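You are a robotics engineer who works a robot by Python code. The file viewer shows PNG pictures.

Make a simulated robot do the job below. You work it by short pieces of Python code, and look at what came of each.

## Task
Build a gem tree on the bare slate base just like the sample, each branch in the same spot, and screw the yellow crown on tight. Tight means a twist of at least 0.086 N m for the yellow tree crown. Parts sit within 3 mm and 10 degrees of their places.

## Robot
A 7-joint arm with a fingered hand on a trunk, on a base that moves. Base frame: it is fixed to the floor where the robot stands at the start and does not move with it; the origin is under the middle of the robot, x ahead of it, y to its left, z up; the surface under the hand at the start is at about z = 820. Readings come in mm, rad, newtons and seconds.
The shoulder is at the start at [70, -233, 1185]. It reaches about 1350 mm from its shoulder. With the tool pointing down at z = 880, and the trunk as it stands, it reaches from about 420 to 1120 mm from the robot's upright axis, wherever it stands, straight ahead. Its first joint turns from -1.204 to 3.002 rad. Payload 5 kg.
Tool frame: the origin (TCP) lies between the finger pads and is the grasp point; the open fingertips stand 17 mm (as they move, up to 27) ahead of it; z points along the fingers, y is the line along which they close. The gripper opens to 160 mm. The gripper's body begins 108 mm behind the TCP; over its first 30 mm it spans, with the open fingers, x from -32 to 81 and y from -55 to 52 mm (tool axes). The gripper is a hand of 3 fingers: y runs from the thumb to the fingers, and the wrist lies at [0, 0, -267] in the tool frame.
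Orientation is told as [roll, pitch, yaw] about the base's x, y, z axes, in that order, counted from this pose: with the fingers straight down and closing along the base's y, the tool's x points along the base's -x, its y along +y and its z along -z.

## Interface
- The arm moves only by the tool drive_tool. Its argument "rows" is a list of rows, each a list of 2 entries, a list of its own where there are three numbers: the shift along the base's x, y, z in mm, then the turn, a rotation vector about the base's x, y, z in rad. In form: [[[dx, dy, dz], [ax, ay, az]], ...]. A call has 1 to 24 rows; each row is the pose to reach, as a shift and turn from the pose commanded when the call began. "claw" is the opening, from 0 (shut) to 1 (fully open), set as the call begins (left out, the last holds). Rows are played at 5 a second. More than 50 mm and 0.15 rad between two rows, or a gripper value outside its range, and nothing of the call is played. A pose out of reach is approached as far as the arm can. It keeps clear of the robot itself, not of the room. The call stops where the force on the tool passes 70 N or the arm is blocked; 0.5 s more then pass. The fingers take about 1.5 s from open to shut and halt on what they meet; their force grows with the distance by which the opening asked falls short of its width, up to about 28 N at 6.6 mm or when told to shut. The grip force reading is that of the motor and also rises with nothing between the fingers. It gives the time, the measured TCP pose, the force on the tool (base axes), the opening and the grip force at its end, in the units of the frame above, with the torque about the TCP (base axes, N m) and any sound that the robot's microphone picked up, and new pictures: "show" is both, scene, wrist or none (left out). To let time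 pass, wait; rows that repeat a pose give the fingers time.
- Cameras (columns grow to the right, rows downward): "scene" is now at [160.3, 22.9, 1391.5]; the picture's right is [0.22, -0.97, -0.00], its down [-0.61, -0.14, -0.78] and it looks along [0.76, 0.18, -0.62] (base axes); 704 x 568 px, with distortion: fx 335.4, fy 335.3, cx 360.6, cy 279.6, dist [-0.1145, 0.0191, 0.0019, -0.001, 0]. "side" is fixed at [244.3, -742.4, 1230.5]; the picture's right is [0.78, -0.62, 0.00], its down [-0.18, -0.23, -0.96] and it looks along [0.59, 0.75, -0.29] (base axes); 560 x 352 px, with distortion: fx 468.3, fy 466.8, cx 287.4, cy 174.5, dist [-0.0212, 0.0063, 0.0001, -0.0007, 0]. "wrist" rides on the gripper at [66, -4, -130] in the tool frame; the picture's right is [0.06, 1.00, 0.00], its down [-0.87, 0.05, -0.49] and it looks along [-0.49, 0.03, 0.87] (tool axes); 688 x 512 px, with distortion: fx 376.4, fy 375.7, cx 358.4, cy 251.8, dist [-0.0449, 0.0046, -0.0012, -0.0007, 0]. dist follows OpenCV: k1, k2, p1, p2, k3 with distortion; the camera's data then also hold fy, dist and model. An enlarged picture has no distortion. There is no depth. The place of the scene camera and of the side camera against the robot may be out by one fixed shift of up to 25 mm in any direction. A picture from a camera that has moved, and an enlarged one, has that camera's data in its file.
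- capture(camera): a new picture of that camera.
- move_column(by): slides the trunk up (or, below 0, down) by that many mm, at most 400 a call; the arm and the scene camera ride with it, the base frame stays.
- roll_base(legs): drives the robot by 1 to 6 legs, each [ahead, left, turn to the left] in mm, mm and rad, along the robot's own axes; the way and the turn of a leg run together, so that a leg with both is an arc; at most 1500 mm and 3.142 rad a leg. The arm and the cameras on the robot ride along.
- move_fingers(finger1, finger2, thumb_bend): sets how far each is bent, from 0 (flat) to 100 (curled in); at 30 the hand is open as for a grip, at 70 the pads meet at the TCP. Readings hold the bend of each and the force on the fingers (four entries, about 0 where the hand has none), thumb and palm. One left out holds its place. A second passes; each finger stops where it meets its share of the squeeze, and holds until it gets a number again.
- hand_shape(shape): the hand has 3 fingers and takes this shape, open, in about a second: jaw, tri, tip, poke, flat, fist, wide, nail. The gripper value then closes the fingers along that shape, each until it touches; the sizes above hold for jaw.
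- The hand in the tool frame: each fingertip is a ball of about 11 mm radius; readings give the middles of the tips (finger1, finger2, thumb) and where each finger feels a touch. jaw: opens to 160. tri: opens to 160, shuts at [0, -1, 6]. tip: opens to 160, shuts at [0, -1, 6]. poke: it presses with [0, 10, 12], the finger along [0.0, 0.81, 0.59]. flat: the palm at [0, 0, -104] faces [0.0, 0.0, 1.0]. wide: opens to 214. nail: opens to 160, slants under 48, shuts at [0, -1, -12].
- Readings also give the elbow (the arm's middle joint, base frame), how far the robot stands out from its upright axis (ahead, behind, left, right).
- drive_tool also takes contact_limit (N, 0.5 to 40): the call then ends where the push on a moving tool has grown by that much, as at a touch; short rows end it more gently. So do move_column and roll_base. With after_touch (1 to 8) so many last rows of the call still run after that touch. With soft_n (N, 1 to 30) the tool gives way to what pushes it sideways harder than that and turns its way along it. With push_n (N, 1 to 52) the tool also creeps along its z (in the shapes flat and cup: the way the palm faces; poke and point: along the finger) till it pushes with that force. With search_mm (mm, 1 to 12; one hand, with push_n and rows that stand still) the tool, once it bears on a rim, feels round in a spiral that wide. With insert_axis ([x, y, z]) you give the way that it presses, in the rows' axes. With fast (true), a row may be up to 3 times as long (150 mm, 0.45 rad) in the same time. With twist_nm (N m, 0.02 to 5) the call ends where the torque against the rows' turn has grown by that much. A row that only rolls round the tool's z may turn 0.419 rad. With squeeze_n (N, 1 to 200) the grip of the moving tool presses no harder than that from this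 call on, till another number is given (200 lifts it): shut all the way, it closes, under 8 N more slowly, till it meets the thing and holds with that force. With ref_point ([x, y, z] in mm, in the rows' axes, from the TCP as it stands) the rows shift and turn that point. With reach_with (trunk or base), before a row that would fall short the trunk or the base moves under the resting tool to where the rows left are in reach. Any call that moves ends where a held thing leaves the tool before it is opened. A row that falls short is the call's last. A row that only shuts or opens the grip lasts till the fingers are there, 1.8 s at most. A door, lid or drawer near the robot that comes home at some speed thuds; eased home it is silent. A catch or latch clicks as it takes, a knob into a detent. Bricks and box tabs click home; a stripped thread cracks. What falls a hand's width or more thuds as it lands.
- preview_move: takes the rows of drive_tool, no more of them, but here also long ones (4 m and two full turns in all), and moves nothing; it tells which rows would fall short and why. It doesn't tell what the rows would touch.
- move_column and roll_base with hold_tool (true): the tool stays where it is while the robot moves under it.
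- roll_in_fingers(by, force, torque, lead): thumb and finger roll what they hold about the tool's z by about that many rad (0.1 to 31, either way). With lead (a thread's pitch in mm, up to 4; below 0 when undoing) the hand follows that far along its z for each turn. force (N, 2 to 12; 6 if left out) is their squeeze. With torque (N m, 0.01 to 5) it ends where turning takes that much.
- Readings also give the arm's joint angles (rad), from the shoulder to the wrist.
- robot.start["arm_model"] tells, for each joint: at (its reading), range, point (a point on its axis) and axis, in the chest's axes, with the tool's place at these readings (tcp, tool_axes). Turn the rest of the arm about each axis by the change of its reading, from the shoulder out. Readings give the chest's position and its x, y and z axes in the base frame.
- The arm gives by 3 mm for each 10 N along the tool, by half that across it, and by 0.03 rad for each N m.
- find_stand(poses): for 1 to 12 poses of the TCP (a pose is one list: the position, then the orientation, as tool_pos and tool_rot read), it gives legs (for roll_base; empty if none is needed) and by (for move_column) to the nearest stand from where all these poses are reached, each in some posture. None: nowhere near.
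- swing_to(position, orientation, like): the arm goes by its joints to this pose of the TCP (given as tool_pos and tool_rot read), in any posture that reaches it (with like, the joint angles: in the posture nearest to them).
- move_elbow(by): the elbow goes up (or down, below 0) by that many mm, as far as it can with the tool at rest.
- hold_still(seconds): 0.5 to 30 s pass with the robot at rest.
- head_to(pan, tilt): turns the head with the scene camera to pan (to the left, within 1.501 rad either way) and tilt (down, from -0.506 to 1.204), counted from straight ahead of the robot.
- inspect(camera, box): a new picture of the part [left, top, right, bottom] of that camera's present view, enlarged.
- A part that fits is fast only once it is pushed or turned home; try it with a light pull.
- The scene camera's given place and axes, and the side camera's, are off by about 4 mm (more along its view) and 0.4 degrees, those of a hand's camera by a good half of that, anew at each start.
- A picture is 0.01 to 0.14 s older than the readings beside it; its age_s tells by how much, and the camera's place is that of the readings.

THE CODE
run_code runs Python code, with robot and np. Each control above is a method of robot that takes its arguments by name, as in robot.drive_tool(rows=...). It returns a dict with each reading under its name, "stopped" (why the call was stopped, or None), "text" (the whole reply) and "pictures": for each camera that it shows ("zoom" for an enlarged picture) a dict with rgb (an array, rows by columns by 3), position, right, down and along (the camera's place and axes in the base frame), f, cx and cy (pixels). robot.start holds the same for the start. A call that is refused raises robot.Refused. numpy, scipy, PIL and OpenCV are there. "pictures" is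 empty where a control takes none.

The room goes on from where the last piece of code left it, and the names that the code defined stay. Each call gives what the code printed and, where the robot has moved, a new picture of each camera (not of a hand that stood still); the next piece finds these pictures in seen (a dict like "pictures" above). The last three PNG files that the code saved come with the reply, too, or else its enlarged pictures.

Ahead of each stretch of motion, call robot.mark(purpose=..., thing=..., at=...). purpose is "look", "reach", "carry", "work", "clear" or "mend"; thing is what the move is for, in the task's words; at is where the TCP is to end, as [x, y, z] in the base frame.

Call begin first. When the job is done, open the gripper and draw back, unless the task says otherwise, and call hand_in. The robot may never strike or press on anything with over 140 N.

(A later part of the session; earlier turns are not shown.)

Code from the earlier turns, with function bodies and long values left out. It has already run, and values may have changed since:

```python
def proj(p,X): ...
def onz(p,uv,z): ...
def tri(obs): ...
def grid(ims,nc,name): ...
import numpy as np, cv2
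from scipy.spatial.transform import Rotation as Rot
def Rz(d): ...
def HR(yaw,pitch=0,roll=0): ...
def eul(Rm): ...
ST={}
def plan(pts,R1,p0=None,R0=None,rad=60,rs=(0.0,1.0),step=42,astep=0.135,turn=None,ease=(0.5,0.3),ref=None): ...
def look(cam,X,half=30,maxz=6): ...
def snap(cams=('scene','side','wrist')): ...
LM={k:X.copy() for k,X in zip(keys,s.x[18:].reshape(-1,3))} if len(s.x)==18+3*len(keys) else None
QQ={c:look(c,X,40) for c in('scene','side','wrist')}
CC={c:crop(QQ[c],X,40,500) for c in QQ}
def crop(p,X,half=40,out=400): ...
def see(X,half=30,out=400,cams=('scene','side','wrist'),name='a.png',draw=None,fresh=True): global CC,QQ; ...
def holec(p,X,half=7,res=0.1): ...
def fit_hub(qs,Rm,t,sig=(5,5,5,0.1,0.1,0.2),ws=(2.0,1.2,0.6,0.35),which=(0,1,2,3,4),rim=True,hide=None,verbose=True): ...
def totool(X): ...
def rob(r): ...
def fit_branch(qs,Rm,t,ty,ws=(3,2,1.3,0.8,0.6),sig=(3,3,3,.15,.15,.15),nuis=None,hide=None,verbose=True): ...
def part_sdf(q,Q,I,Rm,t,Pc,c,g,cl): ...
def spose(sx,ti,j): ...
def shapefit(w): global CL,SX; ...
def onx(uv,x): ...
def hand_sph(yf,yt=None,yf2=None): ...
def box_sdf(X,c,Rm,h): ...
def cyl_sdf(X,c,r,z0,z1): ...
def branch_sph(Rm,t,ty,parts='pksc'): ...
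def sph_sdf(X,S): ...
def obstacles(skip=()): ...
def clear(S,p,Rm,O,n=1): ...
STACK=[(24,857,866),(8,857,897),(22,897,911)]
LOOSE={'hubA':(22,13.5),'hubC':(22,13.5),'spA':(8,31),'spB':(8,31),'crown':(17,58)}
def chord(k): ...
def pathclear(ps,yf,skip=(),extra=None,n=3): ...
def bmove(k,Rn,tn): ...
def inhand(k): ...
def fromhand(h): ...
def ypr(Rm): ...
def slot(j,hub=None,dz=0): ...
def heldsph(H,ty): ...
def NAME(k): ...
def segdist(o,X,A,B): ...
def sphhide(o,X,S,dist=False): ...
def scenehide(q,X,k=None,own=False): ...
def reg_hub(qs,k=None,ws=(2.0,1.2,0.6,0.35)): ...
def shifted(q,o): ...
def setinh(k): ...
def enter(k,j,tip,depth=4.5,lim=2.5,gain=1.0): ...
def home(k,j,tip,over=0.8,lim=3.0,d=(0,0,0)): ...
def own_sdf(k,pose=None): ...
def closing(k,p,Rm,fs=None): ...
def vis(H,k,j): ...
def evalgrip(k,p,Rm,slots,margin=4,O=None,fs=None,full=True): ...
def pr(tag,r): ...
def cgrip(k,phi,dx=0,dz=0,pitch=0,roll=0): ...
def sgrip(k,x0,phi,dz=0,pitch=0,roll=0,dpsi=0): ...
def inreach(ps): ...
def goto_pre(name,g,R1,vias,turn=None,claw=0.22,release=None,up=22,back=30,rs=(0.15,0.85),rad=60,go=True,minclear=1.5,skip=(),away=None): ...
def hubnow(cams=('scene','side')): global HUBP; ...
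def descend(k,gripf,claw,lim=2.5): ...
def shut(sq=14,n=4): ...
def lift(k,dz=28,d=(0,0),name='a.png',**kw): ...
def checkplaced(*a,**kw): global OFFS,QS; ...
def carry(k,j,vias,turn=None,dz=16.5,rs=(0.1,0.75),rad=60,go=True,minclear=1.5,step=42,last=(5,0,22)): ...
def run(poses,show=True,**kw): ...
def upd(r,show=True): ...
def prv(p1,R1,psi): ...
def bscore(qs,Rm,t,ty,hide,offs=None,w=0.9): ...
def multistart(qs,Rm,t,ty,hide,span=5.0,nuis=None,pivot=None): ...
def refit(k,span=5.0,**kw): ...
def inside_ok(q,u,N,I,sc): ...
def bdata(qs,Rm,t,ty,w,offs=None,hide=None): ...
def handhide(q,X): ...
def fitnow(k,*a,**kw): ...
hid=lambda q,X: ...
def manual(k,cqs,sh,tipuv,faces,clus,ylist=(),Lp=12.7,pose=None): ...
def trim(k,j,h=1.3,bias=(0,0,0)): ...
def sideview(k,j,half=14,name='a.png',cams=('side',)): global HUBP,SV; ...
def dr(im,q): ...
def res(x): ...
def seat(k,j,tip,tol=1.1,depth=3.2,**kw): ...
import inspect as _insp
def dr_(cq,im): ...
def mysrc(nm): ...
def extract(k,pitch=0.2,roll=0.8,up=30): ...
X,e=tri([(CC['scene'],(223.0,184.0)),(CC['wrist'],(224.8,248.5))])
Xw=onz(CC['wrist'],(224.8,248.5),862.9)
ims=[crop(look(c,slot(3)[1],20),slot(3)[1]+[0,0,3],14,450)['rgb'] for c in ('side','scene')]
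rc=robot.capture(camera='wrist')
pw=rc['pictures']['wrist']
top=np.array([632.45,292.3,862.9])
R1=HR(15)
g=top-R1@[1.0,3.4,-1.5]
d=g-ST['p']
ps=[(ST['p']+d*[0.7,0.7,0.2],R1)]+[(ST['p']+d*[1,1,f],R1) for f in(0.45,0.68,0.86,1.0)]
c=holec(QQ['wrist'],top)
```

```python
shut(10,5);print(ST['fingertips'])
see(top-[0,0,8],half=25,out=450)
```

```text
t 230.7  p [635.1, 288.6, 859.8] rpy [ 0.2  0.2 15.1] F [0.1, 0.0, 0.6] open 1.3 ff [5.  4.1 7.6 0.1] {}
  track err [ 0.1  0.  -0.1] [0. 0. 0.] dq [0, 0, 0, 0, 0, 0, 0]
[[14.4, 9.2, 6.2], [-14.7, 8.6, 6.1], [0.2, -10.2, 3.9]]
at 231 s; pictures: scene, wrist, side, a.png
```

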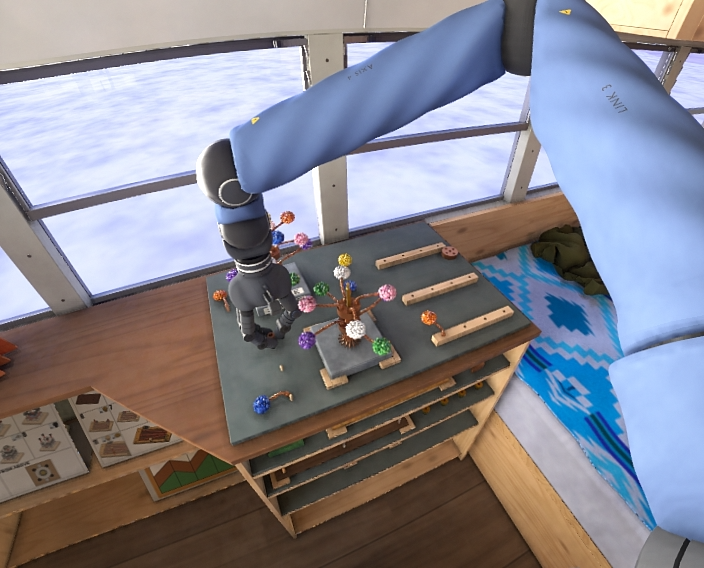

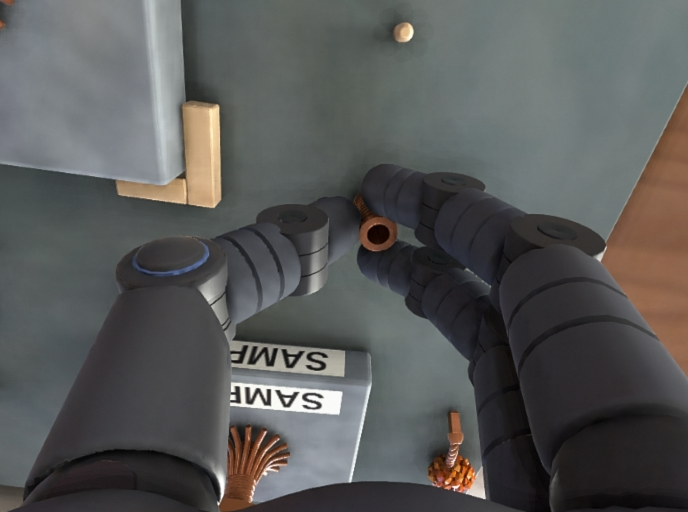

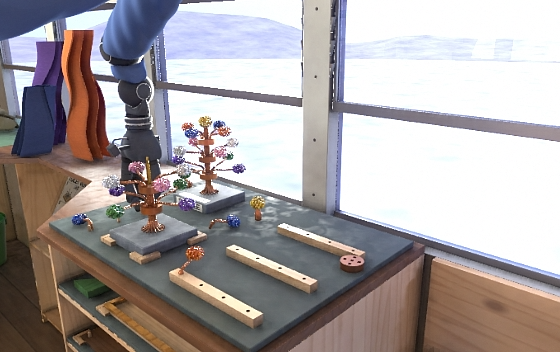

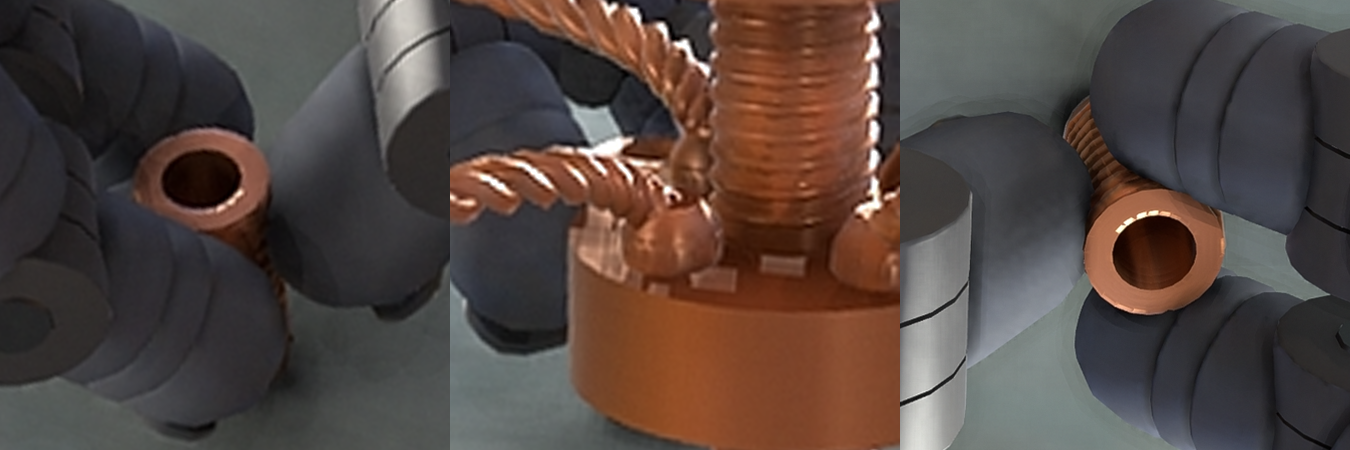

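```python
Xt,e=tri([(CC['scene'],(201.0,178.0)),(CC['wrist'],(254.0,252.0))]);print(Xt,e,totool(Xt))
Xb=np.array([632.4,292.3,831.9]);ax=(Xt-Xb)/np.linalg.norm(Xt-Xb);print('lean',np.degrees(ax[:2]))
bt=totool(Xb);at=ST['R'].T@ax;print(bt,at)
# hand turn at the rod: yaw 30, spacer upright
R1=HR(30);v=R1@at;rv=np.cross(v,[0,0,1]);R1=Rot.from_rotvec(rv/np.linalg.norm(rv)*np.arcsin(np.linalg.norm(rv))).as_matrix()@R1
p1=np.array([588.3,137.9,1011.3+8])-R1@bt;print(p1,np.degrees(eul(R1)))
p0=ST['p'].copy();R0=ST['R'].copy()
robot.mark(purpose='carry',thing='second spacer',at=[round(p1[0],1),round(p1[1],1),991.0])
r=run([(p0+[0,0,z],R0) for z in (2,6,11,16,21)],contact_limit=4)
if not r['stopped']:
    LOOSE.pop('spB',None)
    ps=plan([ST['p']+[0,0,150],[625,260,1075],p1+[2,8,22],p1],R1,rad=45,rs=(0.45,0.9),ease=(0.7,0.2))
    ex=np.array([np.r_[bt+at*s,8] for s in (4,12,20)])
    d=pathclear(ps,10,extra=ex,n=5);ok=inreach(ps)
    if ok and d>2.5:
        r=run(ps);see([588.2,137.9,1028],half=36,out=500)
```

```text
[630.001 294.436 865.055] [0.099 0.099] [ 3.422  6.976 -5.224]
lean [-4.126  3.674]
[ 1.562  4.191 27.918] [ 0.056  0.084 -0.995]
[ 594.246  133.819 1046.638] [ 4.804  3.202 30.134]
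t 232.1  p [635.4, 286.8, 881.4] rpy [ 0.2  0.1 15.1] F [-0.2, -0.4, 0.1] open 1.3 ff [5.  4.2 7.6 0. ] {}
  track err [ 0.3 -1.8  0.6] [ 0.03 -0.11  0.  ] dq [29, 5, 10, 6, -5, 31, 1]
clear [((4.0, 9), 'rod'), ((29.5, 1), 'pinkL'), ((30.4, 0), 'sample'), ((35.3, 0), 'greenN'), ((50.4, 9), 'pinkR')]
t 234.7  p [592.9, 135.2, 1045.9] rpy [ 4.5  3.  29.8] F [0.2, 0.1, -0.4] open 1.2 ff [5.2 4.5 7.4 0.1] {}
  track err [-1.3  1.4 -0.7] [-0.16 -0.28 -0.33] dq [259, 321, 30, 132, -112, 312, -436]
at 235 s; pictures: scene, wrist, side, a.png
```

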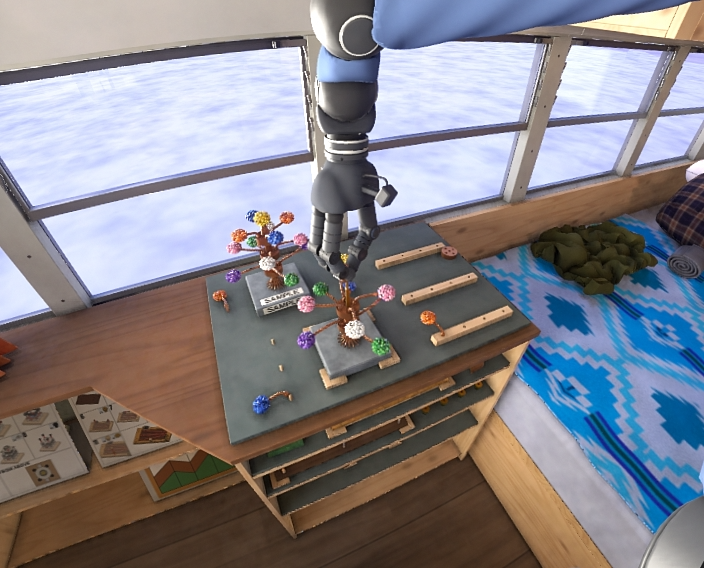

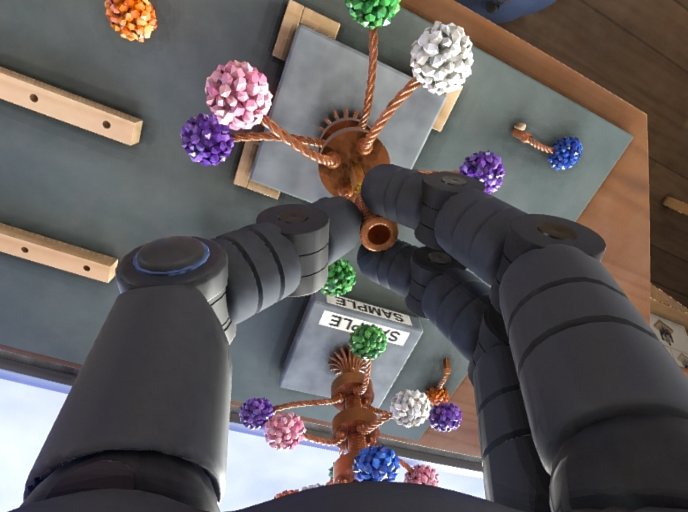

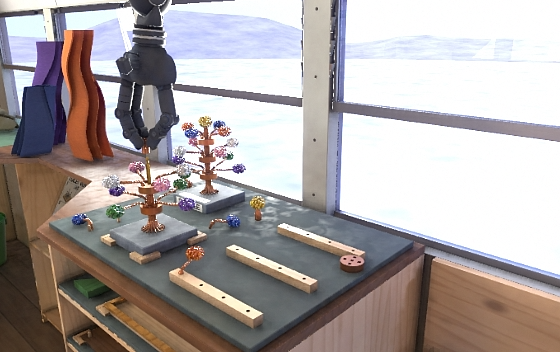

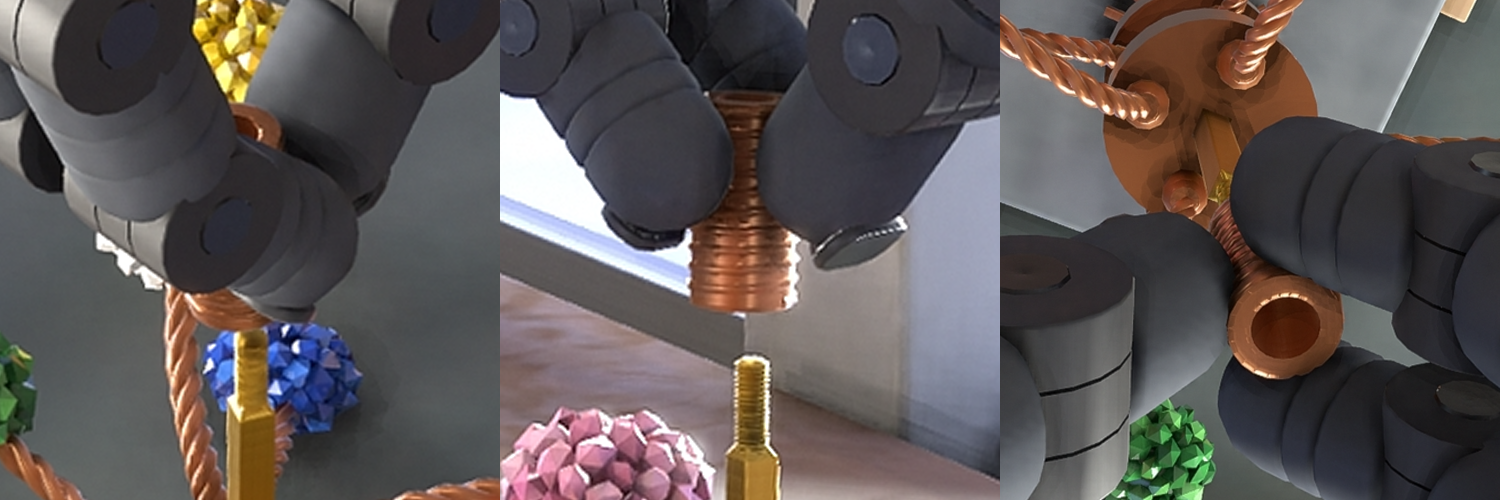

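```python
Xt,e=tri([(CC['side'],(246.,93.)),(CC['wrist'],(285.3,325.))]);print('top',Xt,e)
Xb,e=tri([(CC['side'],(244.5,305.)),(CC['scene'],(240.,297.))]);print('bot',Xb,e)
import cv2
def drawcyl(cq,im,Xb,Xt,r=7.75,col=(0,255,255)):
    a=(Xt-Xb)/np.linalg.norm(Xt-Xb);u=np.cross(a,[1,0,0]);u/=np.linalg.norm(u);v=np.cross(a,u);th=np.linspace(0,6.2832,60)[:,None]
    for X,rr in((Xb,r),(Xt,r),(Xt,4.4)):
        P=proj(cq,X+rr*(np.cos(th)*u+np.sin(th)*v));cv2.polylines(im,[(P*16).round().astype(np.int32)],True,col,1,cv2.LINE_AA,4)
ims=[]
for c in ('scene','side','wrist'):
    cq=crop(QQ[c],np.array([588.2,137.9,1030.]),26,600);im=cq['rgb'].copy();drawcyl(cq,im,Xb,Xt)
    for z in (1011.3,998):
        u=proj(cq,np.array([588.4,137.8,z]))[0];cv2.circle(im,(int(round(u[0])),int(round(u[1]))),2,(255,0,255),-1)
    ims.append(im)
grid(ims,3,'a.png')
```

```text
top [ 588.729  140.823 1050.395] [0.046 0.046]
bot [ 587.934  139.359 1019.419] [0.073 0.073]
at 235 s; pictures: a.png
```

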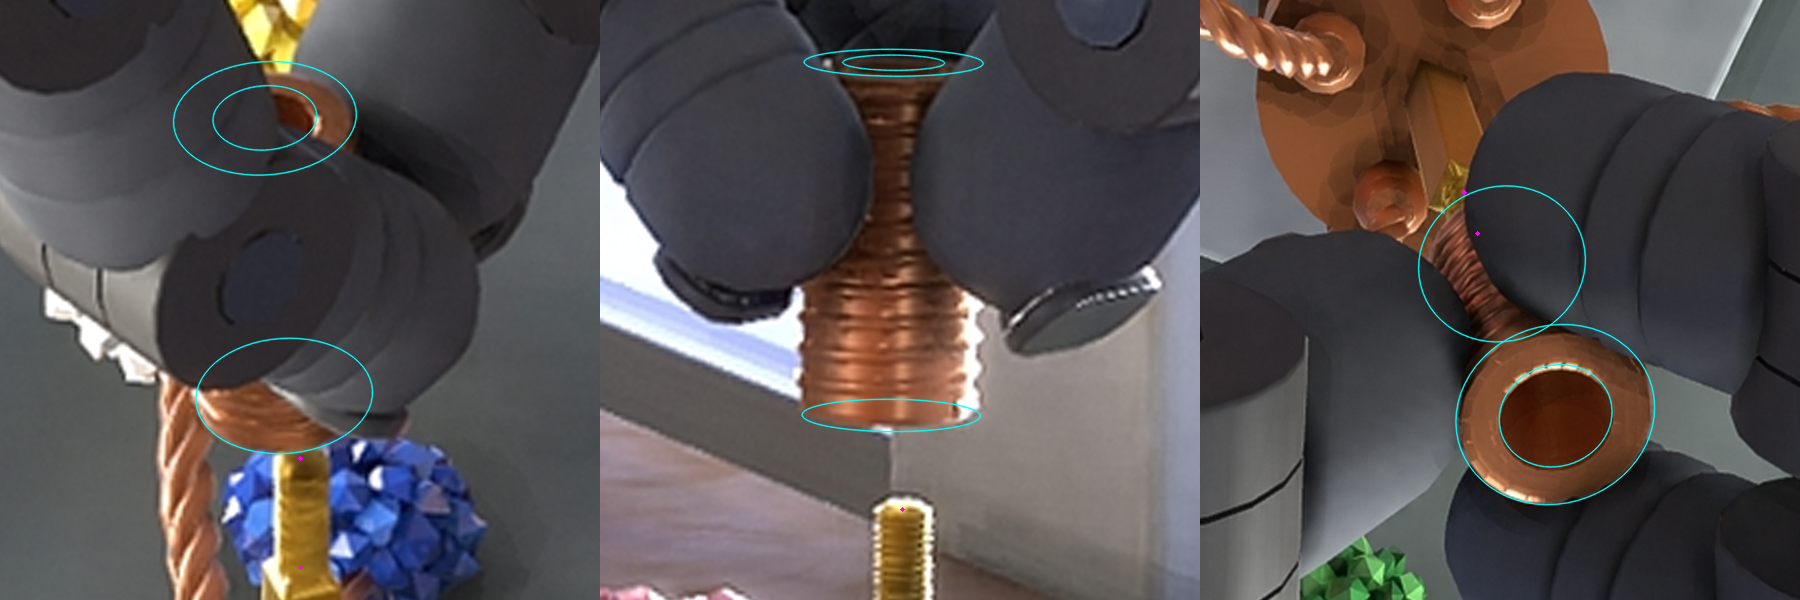

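```python
Xt=np.array([588.5,140.65,1050.3]);a=(Xt-Xb)/np.linalg.norm(Xt-Xb);rv=np.cross(a,[0,0,1]);dR=Rot.from_rotvec(rv).as_matrix()
tn=np.array([588.4,137.75,Xb[2]]);p1=tn+dR@(ST['p']-Xb);R1=dR@ST['R'];print(p1-ST['p'],np.degrees(eul(R1)))
bt=totool(Xb);O=obstacles(('rod','stack'))
for gap in (3,4,5,6,7,8): print(gap,clear(hand_sph(9)[0],p1-[0,0,Xb[2]-955.5-gap],R1,O,2),clear(hand_sph(20)[0],p1-[0,0,Xb[2]-955.5-gap],R1,O,2))
D_=Xb[2]-955.5-6
robot.mark(purpose='carry',thing='second spacer',at=(p1-[0,0,D_]).round(1).tolist())
r=run([(p1-[0,0,z],R1) for z in (1,3,6.5,10,14,18,22,26,31,38,46,53,D_)],contact_limit=3.5)
see([588.2,137.9,ST['p'][2]-15],half=40,out=500)
```

```text
[-0.018 -2.713 -0.11 ] [ 6.081  0.936 29.848]
3 [(-0.7, 'pinkR'), (1.8, 'whiteF')] [(2.2, 'pinkR'), (3.9, 'pinkL')]
4 [(-0.2, 'pinkR'), (2.8, 'whiteF')] [(2.8, 'pinkR'), (4.6, 'pinkL')]
5 [(0.4, 'pinkR'), (3.7, 'whiteF')] [(3.5, 'pinkR'), (5.4, 'pinkL')]
6 [(1.1, 'pinkR'), (4.6, 'whiteF')] [(3.9, 'pinkR'), (6.2, 'pinkL')]
7 [(1.8, 'pinkR'), (5.5, 'whiteF')] [(4.2, 'pinkR'), (7.1, 'pinkL')]
8 [(2.7, 'pinkR'), (6.5, 'whiteF')] [(4.5, 'pinkR'), (7.9, 'pinkL')]
t 238.0  p [593.4, 131.6, 987.5] rpy [ 6.   1.3 30. ] F [-0.2, -1.3, -0.3] open 1.1 ff [5.9 4.9 7.3 0. ] {}
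  track err [ 0.5 -0.9 -0.4] [-0.27  0.22  0.12] dq [-81, 35, -25, 44, 60, -120, 18]
at 238 s; pictures: scene, wrist, side, a.png
```

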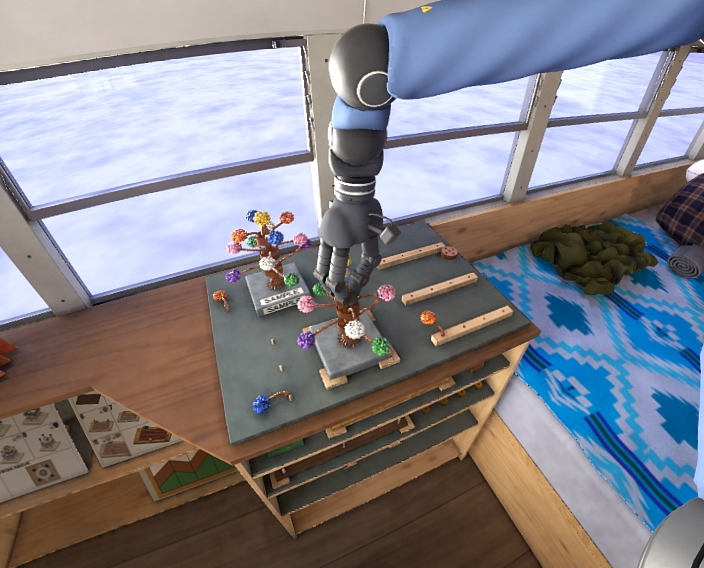

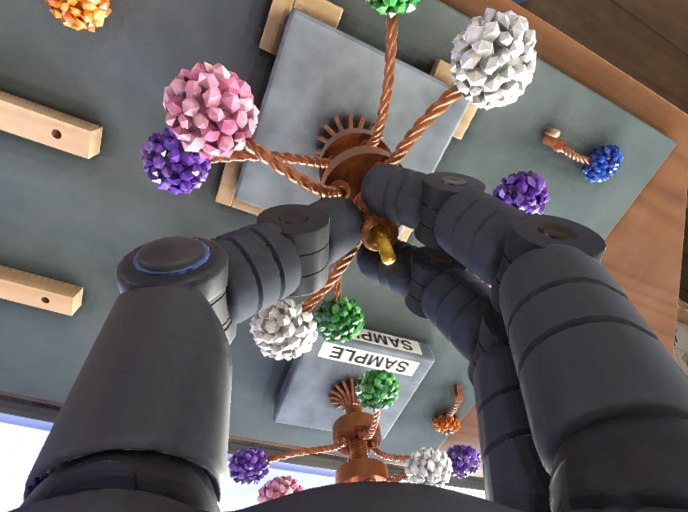

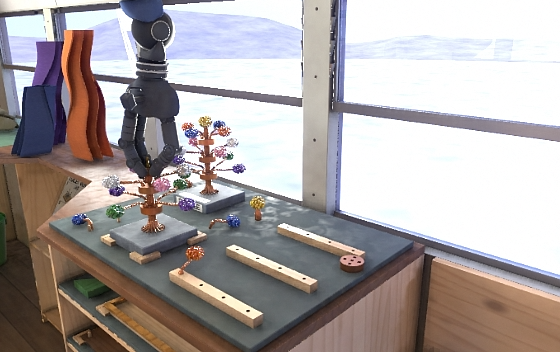

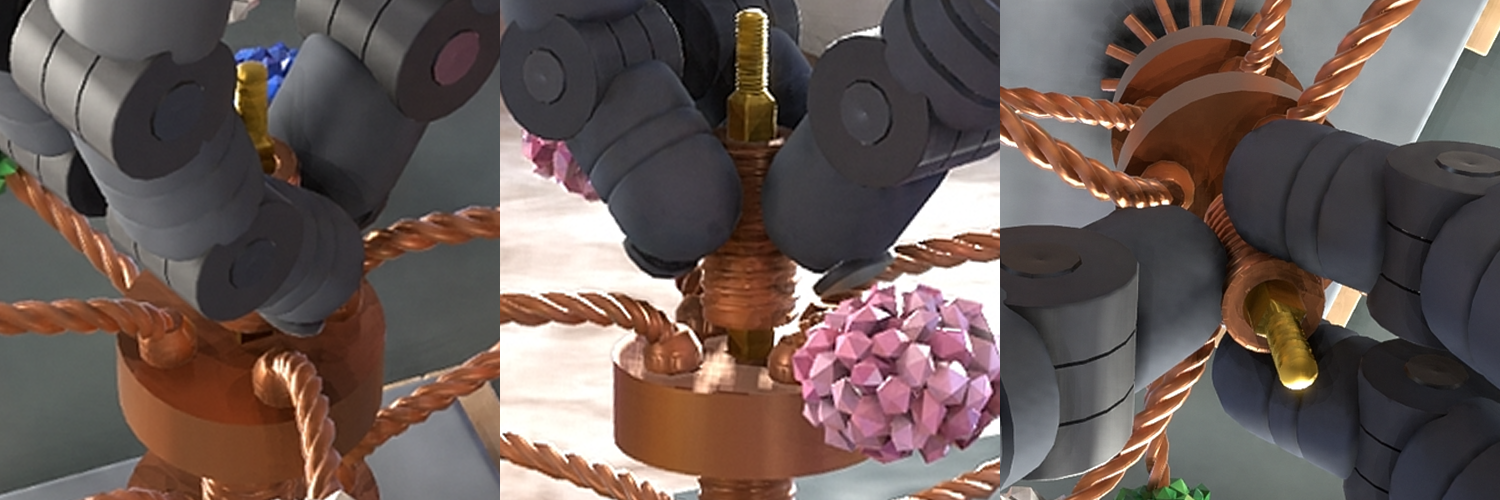

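```python
STACK.append((8,955.5,986.5))
gC=np.array([827.2,-200.9,850.3]);LM['hubC']=np.array([827.2,-200.9,845.3]);O=obstacles(('hubC',))
for psi in range(-90,220,10):
    R=HR(psi);p=gC-R@[0.8,1.5,0]
    print(psi,[clear(hand_sph(y)[0],p,R,O,1)[0] for y in (37,33,28)])
```

```text
-90 [(-12.8, 'rack3'), (-12.8, 'rack3'), (-12.8, 'rack3')]
-80 [(-12.8, 'rack3'), (-12.8, 'rack3'), (-12.8, 'rack3')]
-70 [(-12.8, 'rack3'), (-12.8, 'rack3'), (-11.7, 'rack3')]
-60 [(-12.8, 'rack3'), (-12.7, 'rack3'), (-10.9, 'rack3')]
-50 [(-12.6, 'rack3'), (-12.0, 'rack3'), (-10.9, 'rack3')]
-40 [(-12.8, 'rack3'), (-12.8, 'rack3'), (-12.8, 'rack3')]
-30 [(-12.8, 'rack3'), (-12.8, 'rack3'), (-12.8, 'rack3')]
-20 [(-12.8, 'rack3'), (-12.8, 'rack3'), (-12.8, 'rack3')]
-10 [(-12.8, 'rack3'), (-12.8, 'rack3'), (-11.9, 'rack3')]
0 [(-10.6, 'rack3'), (-10.0, 'rack3'), (-9.1, 'rack3')]
10 [(-4.3, 'rack3'), (-4.3, 'rack3'), (-4.3, 'rack3')]
20 [(2.7, 'rack3'), (2.0, 'rack3'), (1.1, 'rack3')]
30 [(9.4, 'rack3'), (8.0, 'rack3'), (6.3, 'rack3')]
40 [(16.2, 'rack3'), (14.1, 'rack3'), (11.6, 'rack3')]
50 [(18.9, 'rack3'), (15.9, 'rack3'), (12.1, 'rack3')]
60 [(13.9, 'rack3'), (11.3, 'rack3'), (8.1, 'rack3')]
70 [(8.0, 'rack3'), (6.1, 'rack3'), (3.6, 'rack3')]
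80 [(1.7, 'rack3'), (0.3, 'rack3'), (-1.4, 'rack3')]
90 [(-5.1, 'rack3'), (-5.8, 'rack3'), (-6.6, 'rack3')]
100 [(-12.1, 'rack3'), (-12.1, 'rack3'), (-12.0, 'rack3')]
110 [(-13.1, 'rack3'), (-13.1, 'rack3'), (-13.1, 'rack3')]
120 [(-13.1, 'rack3'), (-13.1, 'rack3'), (-13.1, 'rack3')]
130 [(-13.1, 'rack3'), (-13.1, 'rack3'), (-13.1, 'rack3')]
140 [(-13.1, 'rack3'), (-13.1, 'rack3'), (-12.6, 'rack3')]
150 [(-13.1, 'rack3'), (-11.8, 'rack3'), (-9.7, 'rack3')]
160 [(-9.5, 'rack3'), (-8.4, 'rack3'), (-5.9, 'rack3')]
170 [(-3.2, 'rack3'), (-1.9, 'rack3'), (-0.4, 'rack3')]
180 [(3.7, 'rack3'), (4.4, 'rack3'), (5.2, 'rack3')]
190 [(11.1, 'rack3'), (11.1, 'rack3'), (11.1, 'rack3')]
200 [(18.4, 'rack3'), (17.7, 'rack3'), (13.9, 'rack3')]
210 [(18.6, 'rack3'), (14.9, 'rack3'), (10.2, 'rack3')]
at 238 s; pictures: none, as the robot has not moved
```

```python
p0=ST['p'].copy();R0=ST['R'].copy();up=np.array([p0[0]-1,p0[1]+1,1042.])
robot.mark(purpose='clear',thing='second spacer',at=up.round(1).tolist())
r=run([(p0,R0),(p0,R0)]+[(p0+(up-p0)*f,R0) for f in (0.12,0.45,0.8,1.0)],claw=0.13)
R1=HR(50);pg=gC-R1@[0.8,1.5,0]
ok=goto_pre('third hub',pg,R1,[[790,-150,1000]],claw=0.35,away=ST['p']+[10,-14,12],up=32,skip=('hubC',),rs=(0.1,0.7),minclear=4)
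if ok:
    see([827,-201,845.4],half=40,out=450)
    o=fit_hub([QQ['wrist']],Rz(24.1),np.array([827.2,-200.9,845.4]),sig=(5,5,0.3,0.005,0.005,0.2))
    o_=fit_hub([QQ['scene'],QQ['side']],Rz(24.1),np.array([827.2,-200.9,845.4]),sig=(5,5,0.3,0.005,0.005,0.2))
    grid([look('side',[588.2,137.9,975],40)['rgb'],look('scene',[588.2,137.9,975],40)['rgb']],2,'b.png')
```

```text
t 240.3  p [591.4, 132.5, 1044.4] rpy [ 6.   1.1 30. ] F [0.1, -0.2, -0.5] open 20.3 ff [0.  0.1 0.  0.1] {}
  track err [-1.  -0.1  2.4] [ 0.06 -0.1  -0.  ] dq [74, 2, 32, -23, -37, 96, -14]
14 [ 0.  0. 50.] [ 828.9 -201.3  850.3]
clear [((26.1, 1), 'rod'), ((32.1, 13), 'rack3'), ((46.1, 3), 'pinkR'), ((50.1, 1), 'stack'), ((52.9, 2), 'whiteN')]
t 243.5  p [829.6, -201.3, 880.6] rpy [ 0.2  0.  50.2] F [0.0, 0.1, 0.0] open 54.7 ff [0. 0. 0. 0.] {}
  track err [ 0.7 -0.  -1.7] [0.15 0.18 0.19] dq [-194, 159, -342, -600, -7, -206, -1180]
hub [ 827.8  -201.28  845.35] rpy [-0.01  0.01 24.24] inl 212 / 212 med 0.17
hub [ 827.04 -201.21  845.19] rpy [ 0.02  0.02 24.29] inl 299 / 310 med 0.21
at 243 s; pictures: scene, wrist, side, a.png, b.png
```

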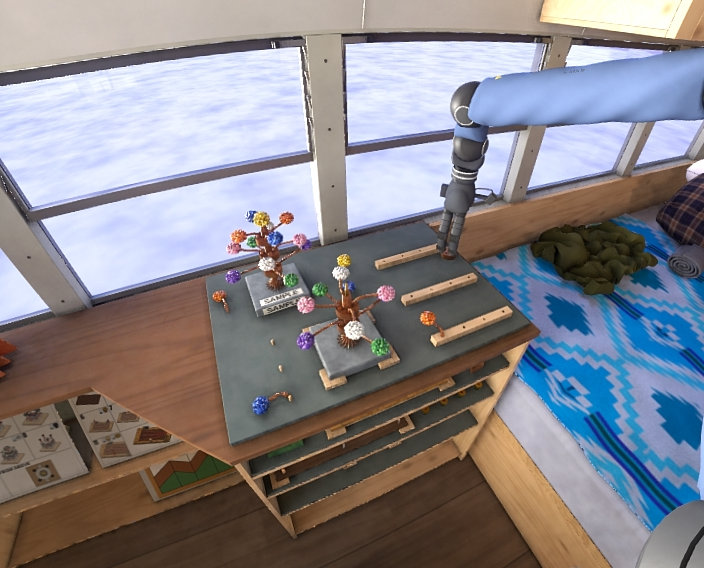

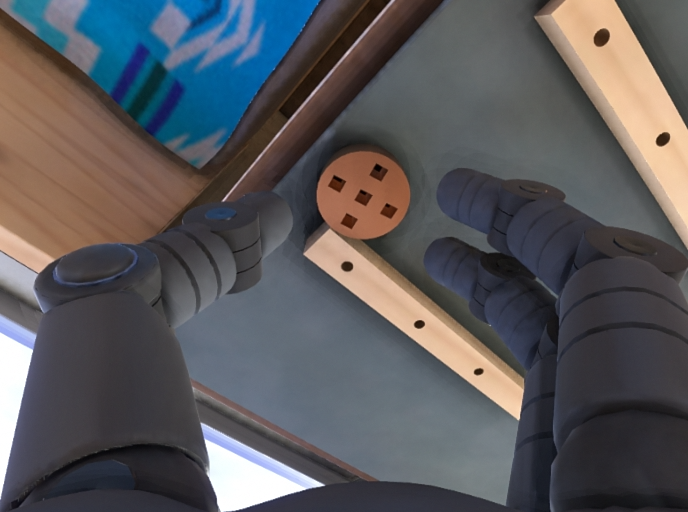

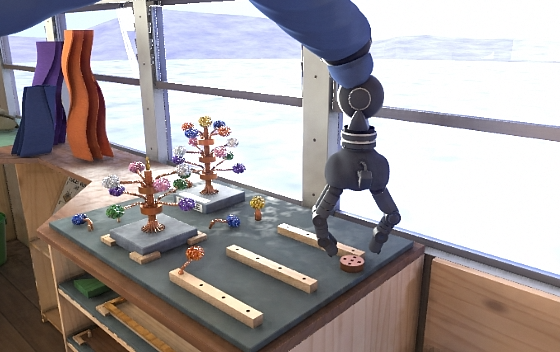

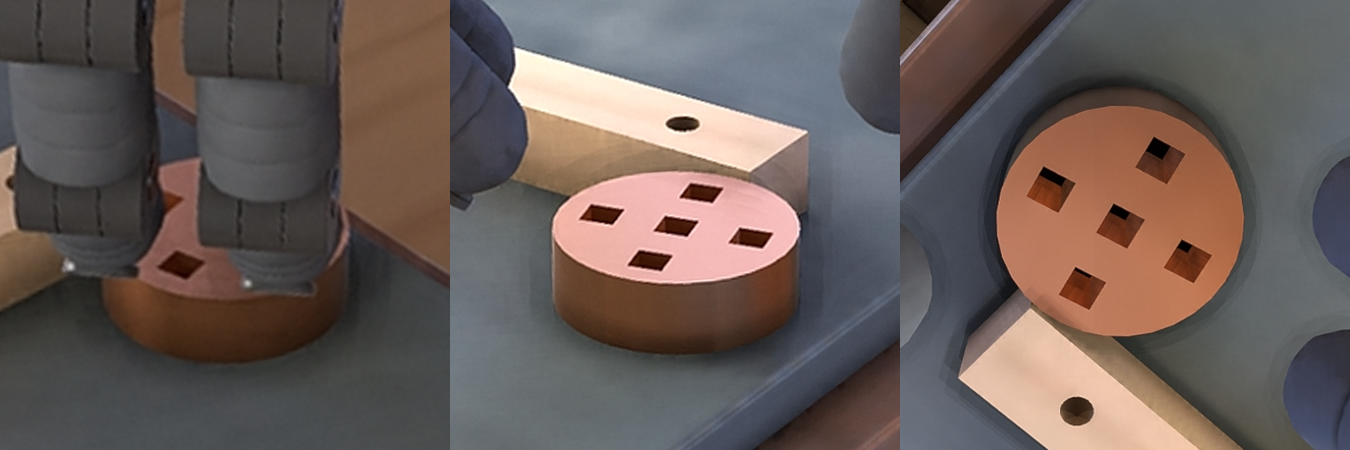

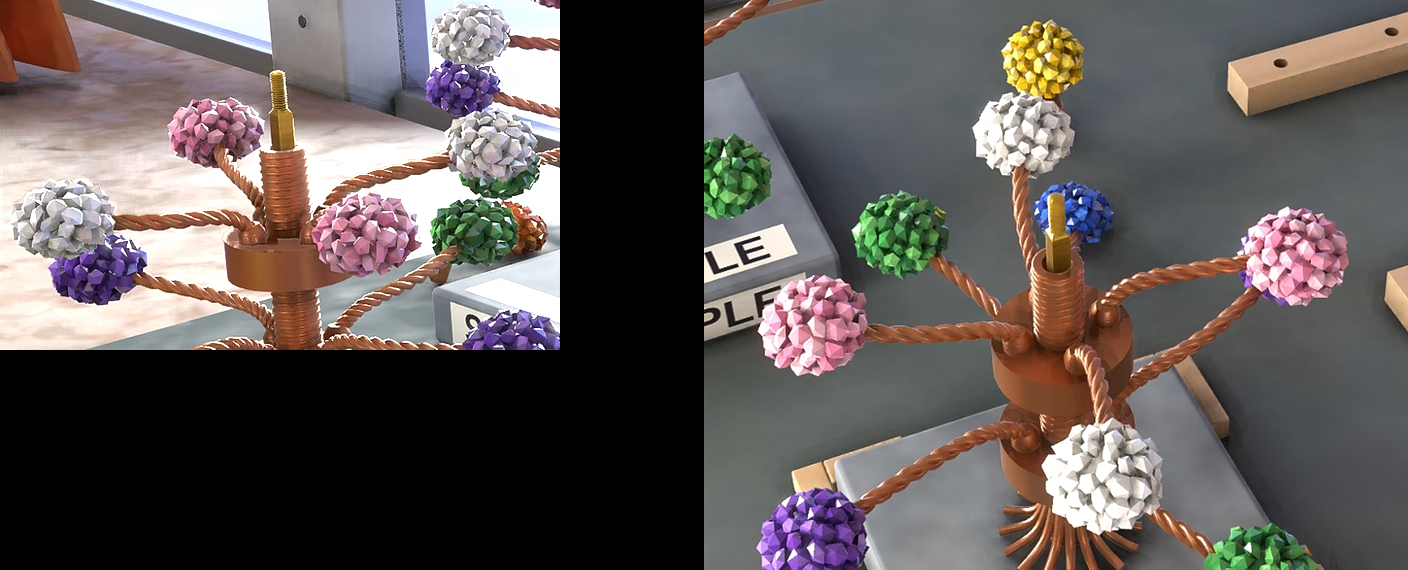

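```python
g=np.array([827.6,-201.25,849.2]);R1=HR(50);pg=g-R1@[0.8,1.5,0]
robot.mark(purpose='reach',thing='third hub',at=pg.round(1).tolist())
r=run([(np.array([pg[0],pg[1],z]),R1) for z in (875,865,857,852,850,848.5)],contact_limit=2.5)
snap();q=look('wrist',o[1],30);o=fit_hub([q],Rz(24.2),o[1],sig=(5,5,5,0.005,0.005,0.2));h=totool(o[1]);print(h)
if h[2]<6.2 and abs(h[0]-0.8)<3 and abs(h[1]-1.5)<3:
    shut(10)
    see(o[1],half=45,out=450)
    o=fit_hub([QQ['wrist']],o[0],o[1],sig=(5,5,5,0.1,0.1,0.2));print(totool(o[1]),ST['fingertips'])
```

```text
t 245.5 stopped in row 6: the force on the tool changed by as much a p [829.1, -200.2, 850.4] rpy [ 0.2 -0.1 50.2] F [-0.1, -0.3, 0.4] open 55.1 ff [0.2 0.  0.  0. ] {}
  track err [-0.2  1.4  1.9] [0.23 0.1  0.19] dq [-49, 14, 31, -4, 5, -37, -2]
hub [ 827.21 -200.34  845.67] rpy [ 0.01 -0.01 24.29] inl 212 / 212 med 0.28
[1.328 1.342 4.731]
t 247.1  p [829.0, -200.5, 850.3] rpy [ 0.2 -0.1 50.2] F [-0.4, 0.2, -0.1] open 35.3 ff [4.5 4.4 9.3 0.1] {}
  track err [-0.1 -0.3 -0.1] [0. 0. 0.] dq [0, 0, 0, 2, 0, 0, 0]
hub [ 826.2  -199.44  845.86] rpy [-0.29  0.02 24.4 ] inl 196 / 198 med 0.18
[0.987 2.817 4.451] [[14.7, 27.5, 6.0], [-14.3, 28.7, 6.0], [0.0, -28.1, 4.7]]
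at 247 s; pictures: scene, wrist, side, a.png
```

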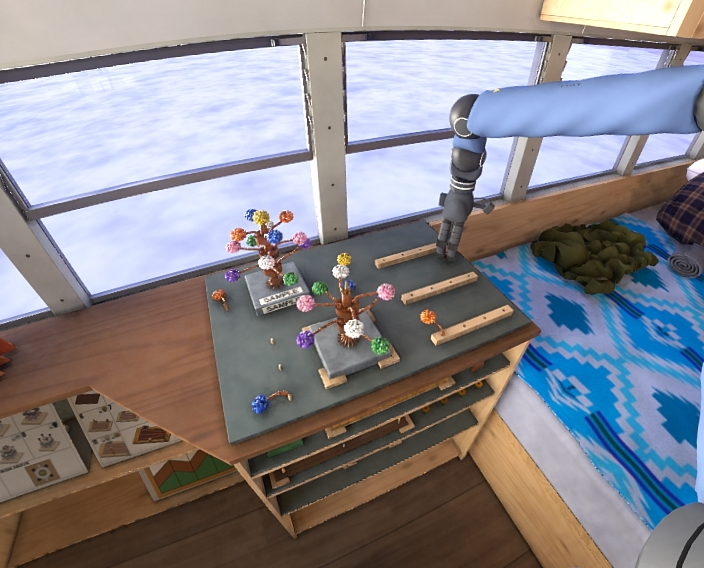

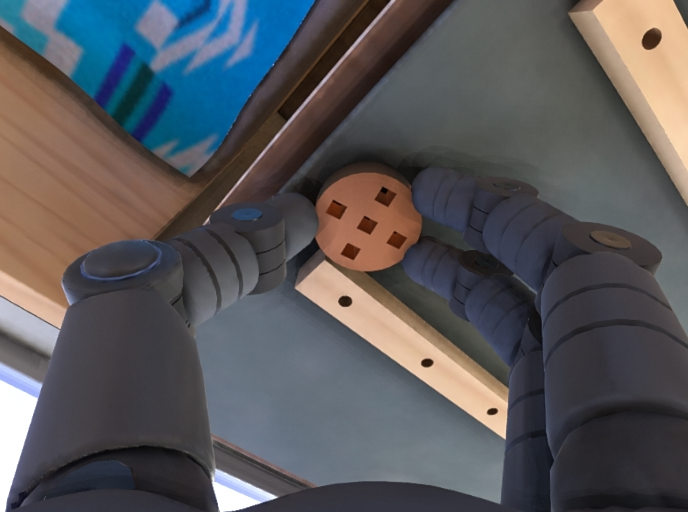

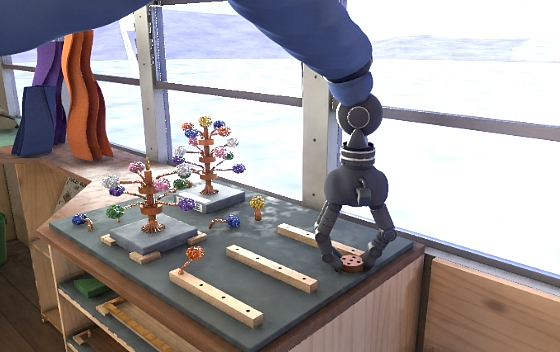

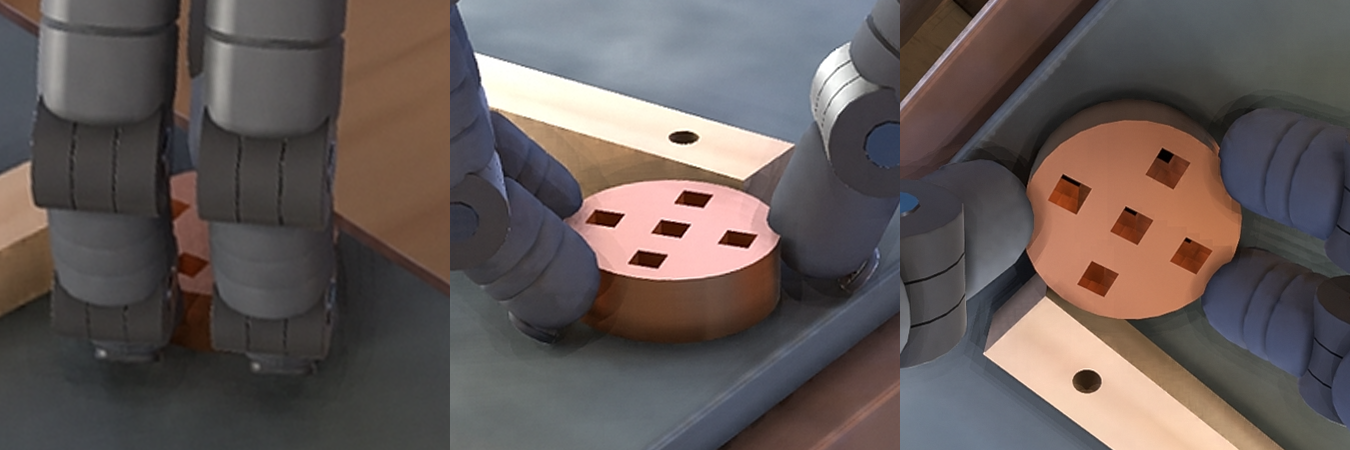

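```python
HH=(ST['R'].T@o[0],totool(o[1]))
Rn=Rz(9.7);tn=np.array([588.4,137.8,1030.5]);R1=Rn@HH[0].T;p1=tn-R1@HH[1]
p0=ST['p'].copy()
ps=plan([p0+[-3,0,36],[790,-150,990],[660,40,1056],p1+[6,-9,22],p1],R1,rad=55,rs=(0.15,0.85),ease=(0.4,0.2))
LOOSE.pop('hubC',None)
d=pathclear(ps,28.5,extra=ex*0+0 if False else np.array([[15*np.cos(a),15*np.sin(a)+2,12,8] for a in np.arange(0,6.28,0.5)]),n=5);ok=inreach(ps);print(len(ps),p1,np.degrees(eul(R1)))
if ok and d>4:
    robot.mark(purpose='carry',thing='third hub',at=[round(p1[0],1),round(p1[1],1),1004.5])
    r=run(ps)
    see([588.3,138,1022],half=35,out=500)
    Rm,t=fromhand(HH)
    for sel in (['wrist'],['side'],['side','wrist']): o2=fit_hub([QQ[c] for c in sel],Rm,t,sig=(3,3,3,0.1,0.1,0.1));Rm,t=o2
    ims=[]
    for c in ('scene','side','wrist'):
        cq=crop(QQ[c],np.array([588.3,138,1018.]),32,600);im=cq['rgb'].copy();dr_(cq,im);ims.append(im)
    grid(ims,3,'a.png')
```

```text
clear [((-1.3, 0), 'rack3'), ((7.0, 14), 'rod'), ((28.9, 14), 'stack'), ((42.9, 14), 'pinkL'), ((46.0, 14), 'whiteF')]
15 [ 590.845  136.037 1034.931] [ 0.482 -0.261 35.492]
at 247 s; pictures: scene, wrist, side
```

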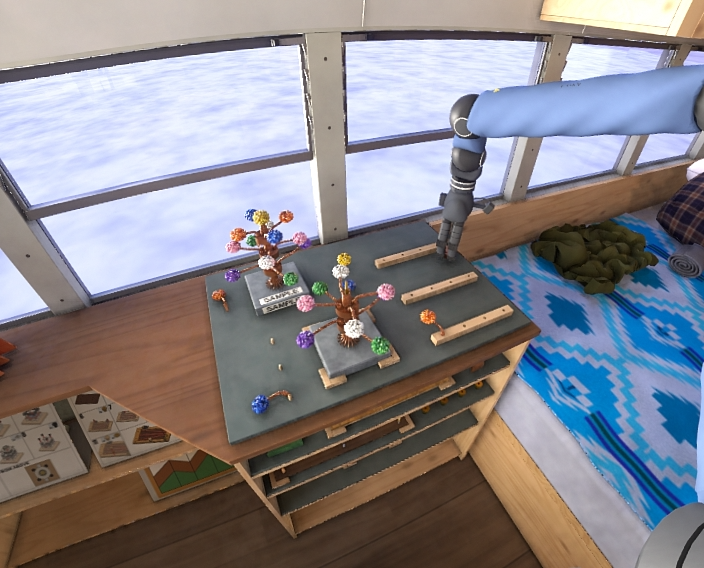

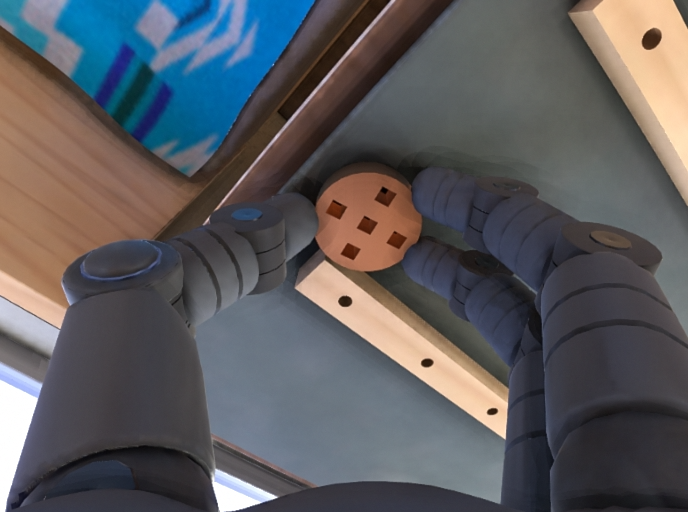

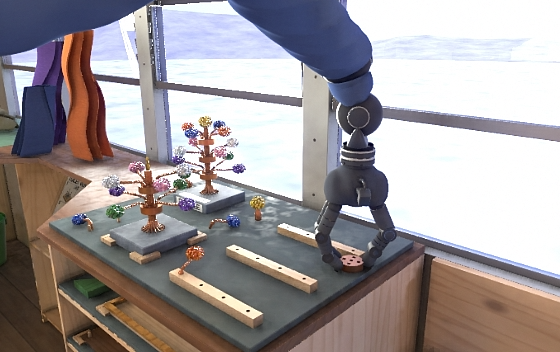

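```python
ps=plan([p0+[-6,-1,36],[790,-150,990],[660,40,1056],p1+[6,-9,22],p1],R1,rad=55,rs=(0.15,0.85),ease=(0.4,0.2))
d=pathclear(ps,28.5,n=3);ok=inreach(ps)
if ok and d>4:
    robot.mark(purpose='carry',thing='third hub',at=[round(p1[0],1),round(p1[1],1),1004.5])
    r=run(ps)
    see([588.3,138,1022],half=35,out=500)
    Rm,t=fromhand(HH)
    for sel in (['wrist'],['side'],['side','wrist']): o2=fit_hub([QQ[c] for c in sel],Rm,t,sig=(3,3,3,0.1,0.1,0.1));Rm,t=o2
    ims=[]
    for c in ('scene','side','wrist'):
        cq=crop(QQ[c],np.array([588.3,138,1018.]),32,600);im=cq['rgb'].copy();dr_(cq,im);ims.append(im)
    grid(ims,3,'a.png')
```

```text
clear [((11.8, 0), 'rack3'), ((20.8, 14), 'rod'), ((37.2, 14), 'stack')]
t 250.5  p [590.0, 135.4, 1035.8] rpy [ 0.1 -0.3 35.2] F [-1.2, 0.2, -1.0] open 35.6 ff [4.6 4.9 8.8 0. ] {}
  track err [-0.8 -0.6  0.9] [-0.3  -0.31 -0.31] dq [283, -232, 276, 642, 7, 173, 1150]
hub [ 589.32  136.89 1032.21] rpy [-0.58 -0.34  9.25] inl 160 / 165 med 0.28
hub [ 588.15  137.11 1031.52] rpy [-0.5  -0.35  9.58] inl 167 / 169 med 0.33
hub [ 589.61  137.15 1031.38] rpy [-0.55 -0.91  9.19] inl 283 / 319 med 0.54
at 251 s; pictures: scene, wrist, side, a.png
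```

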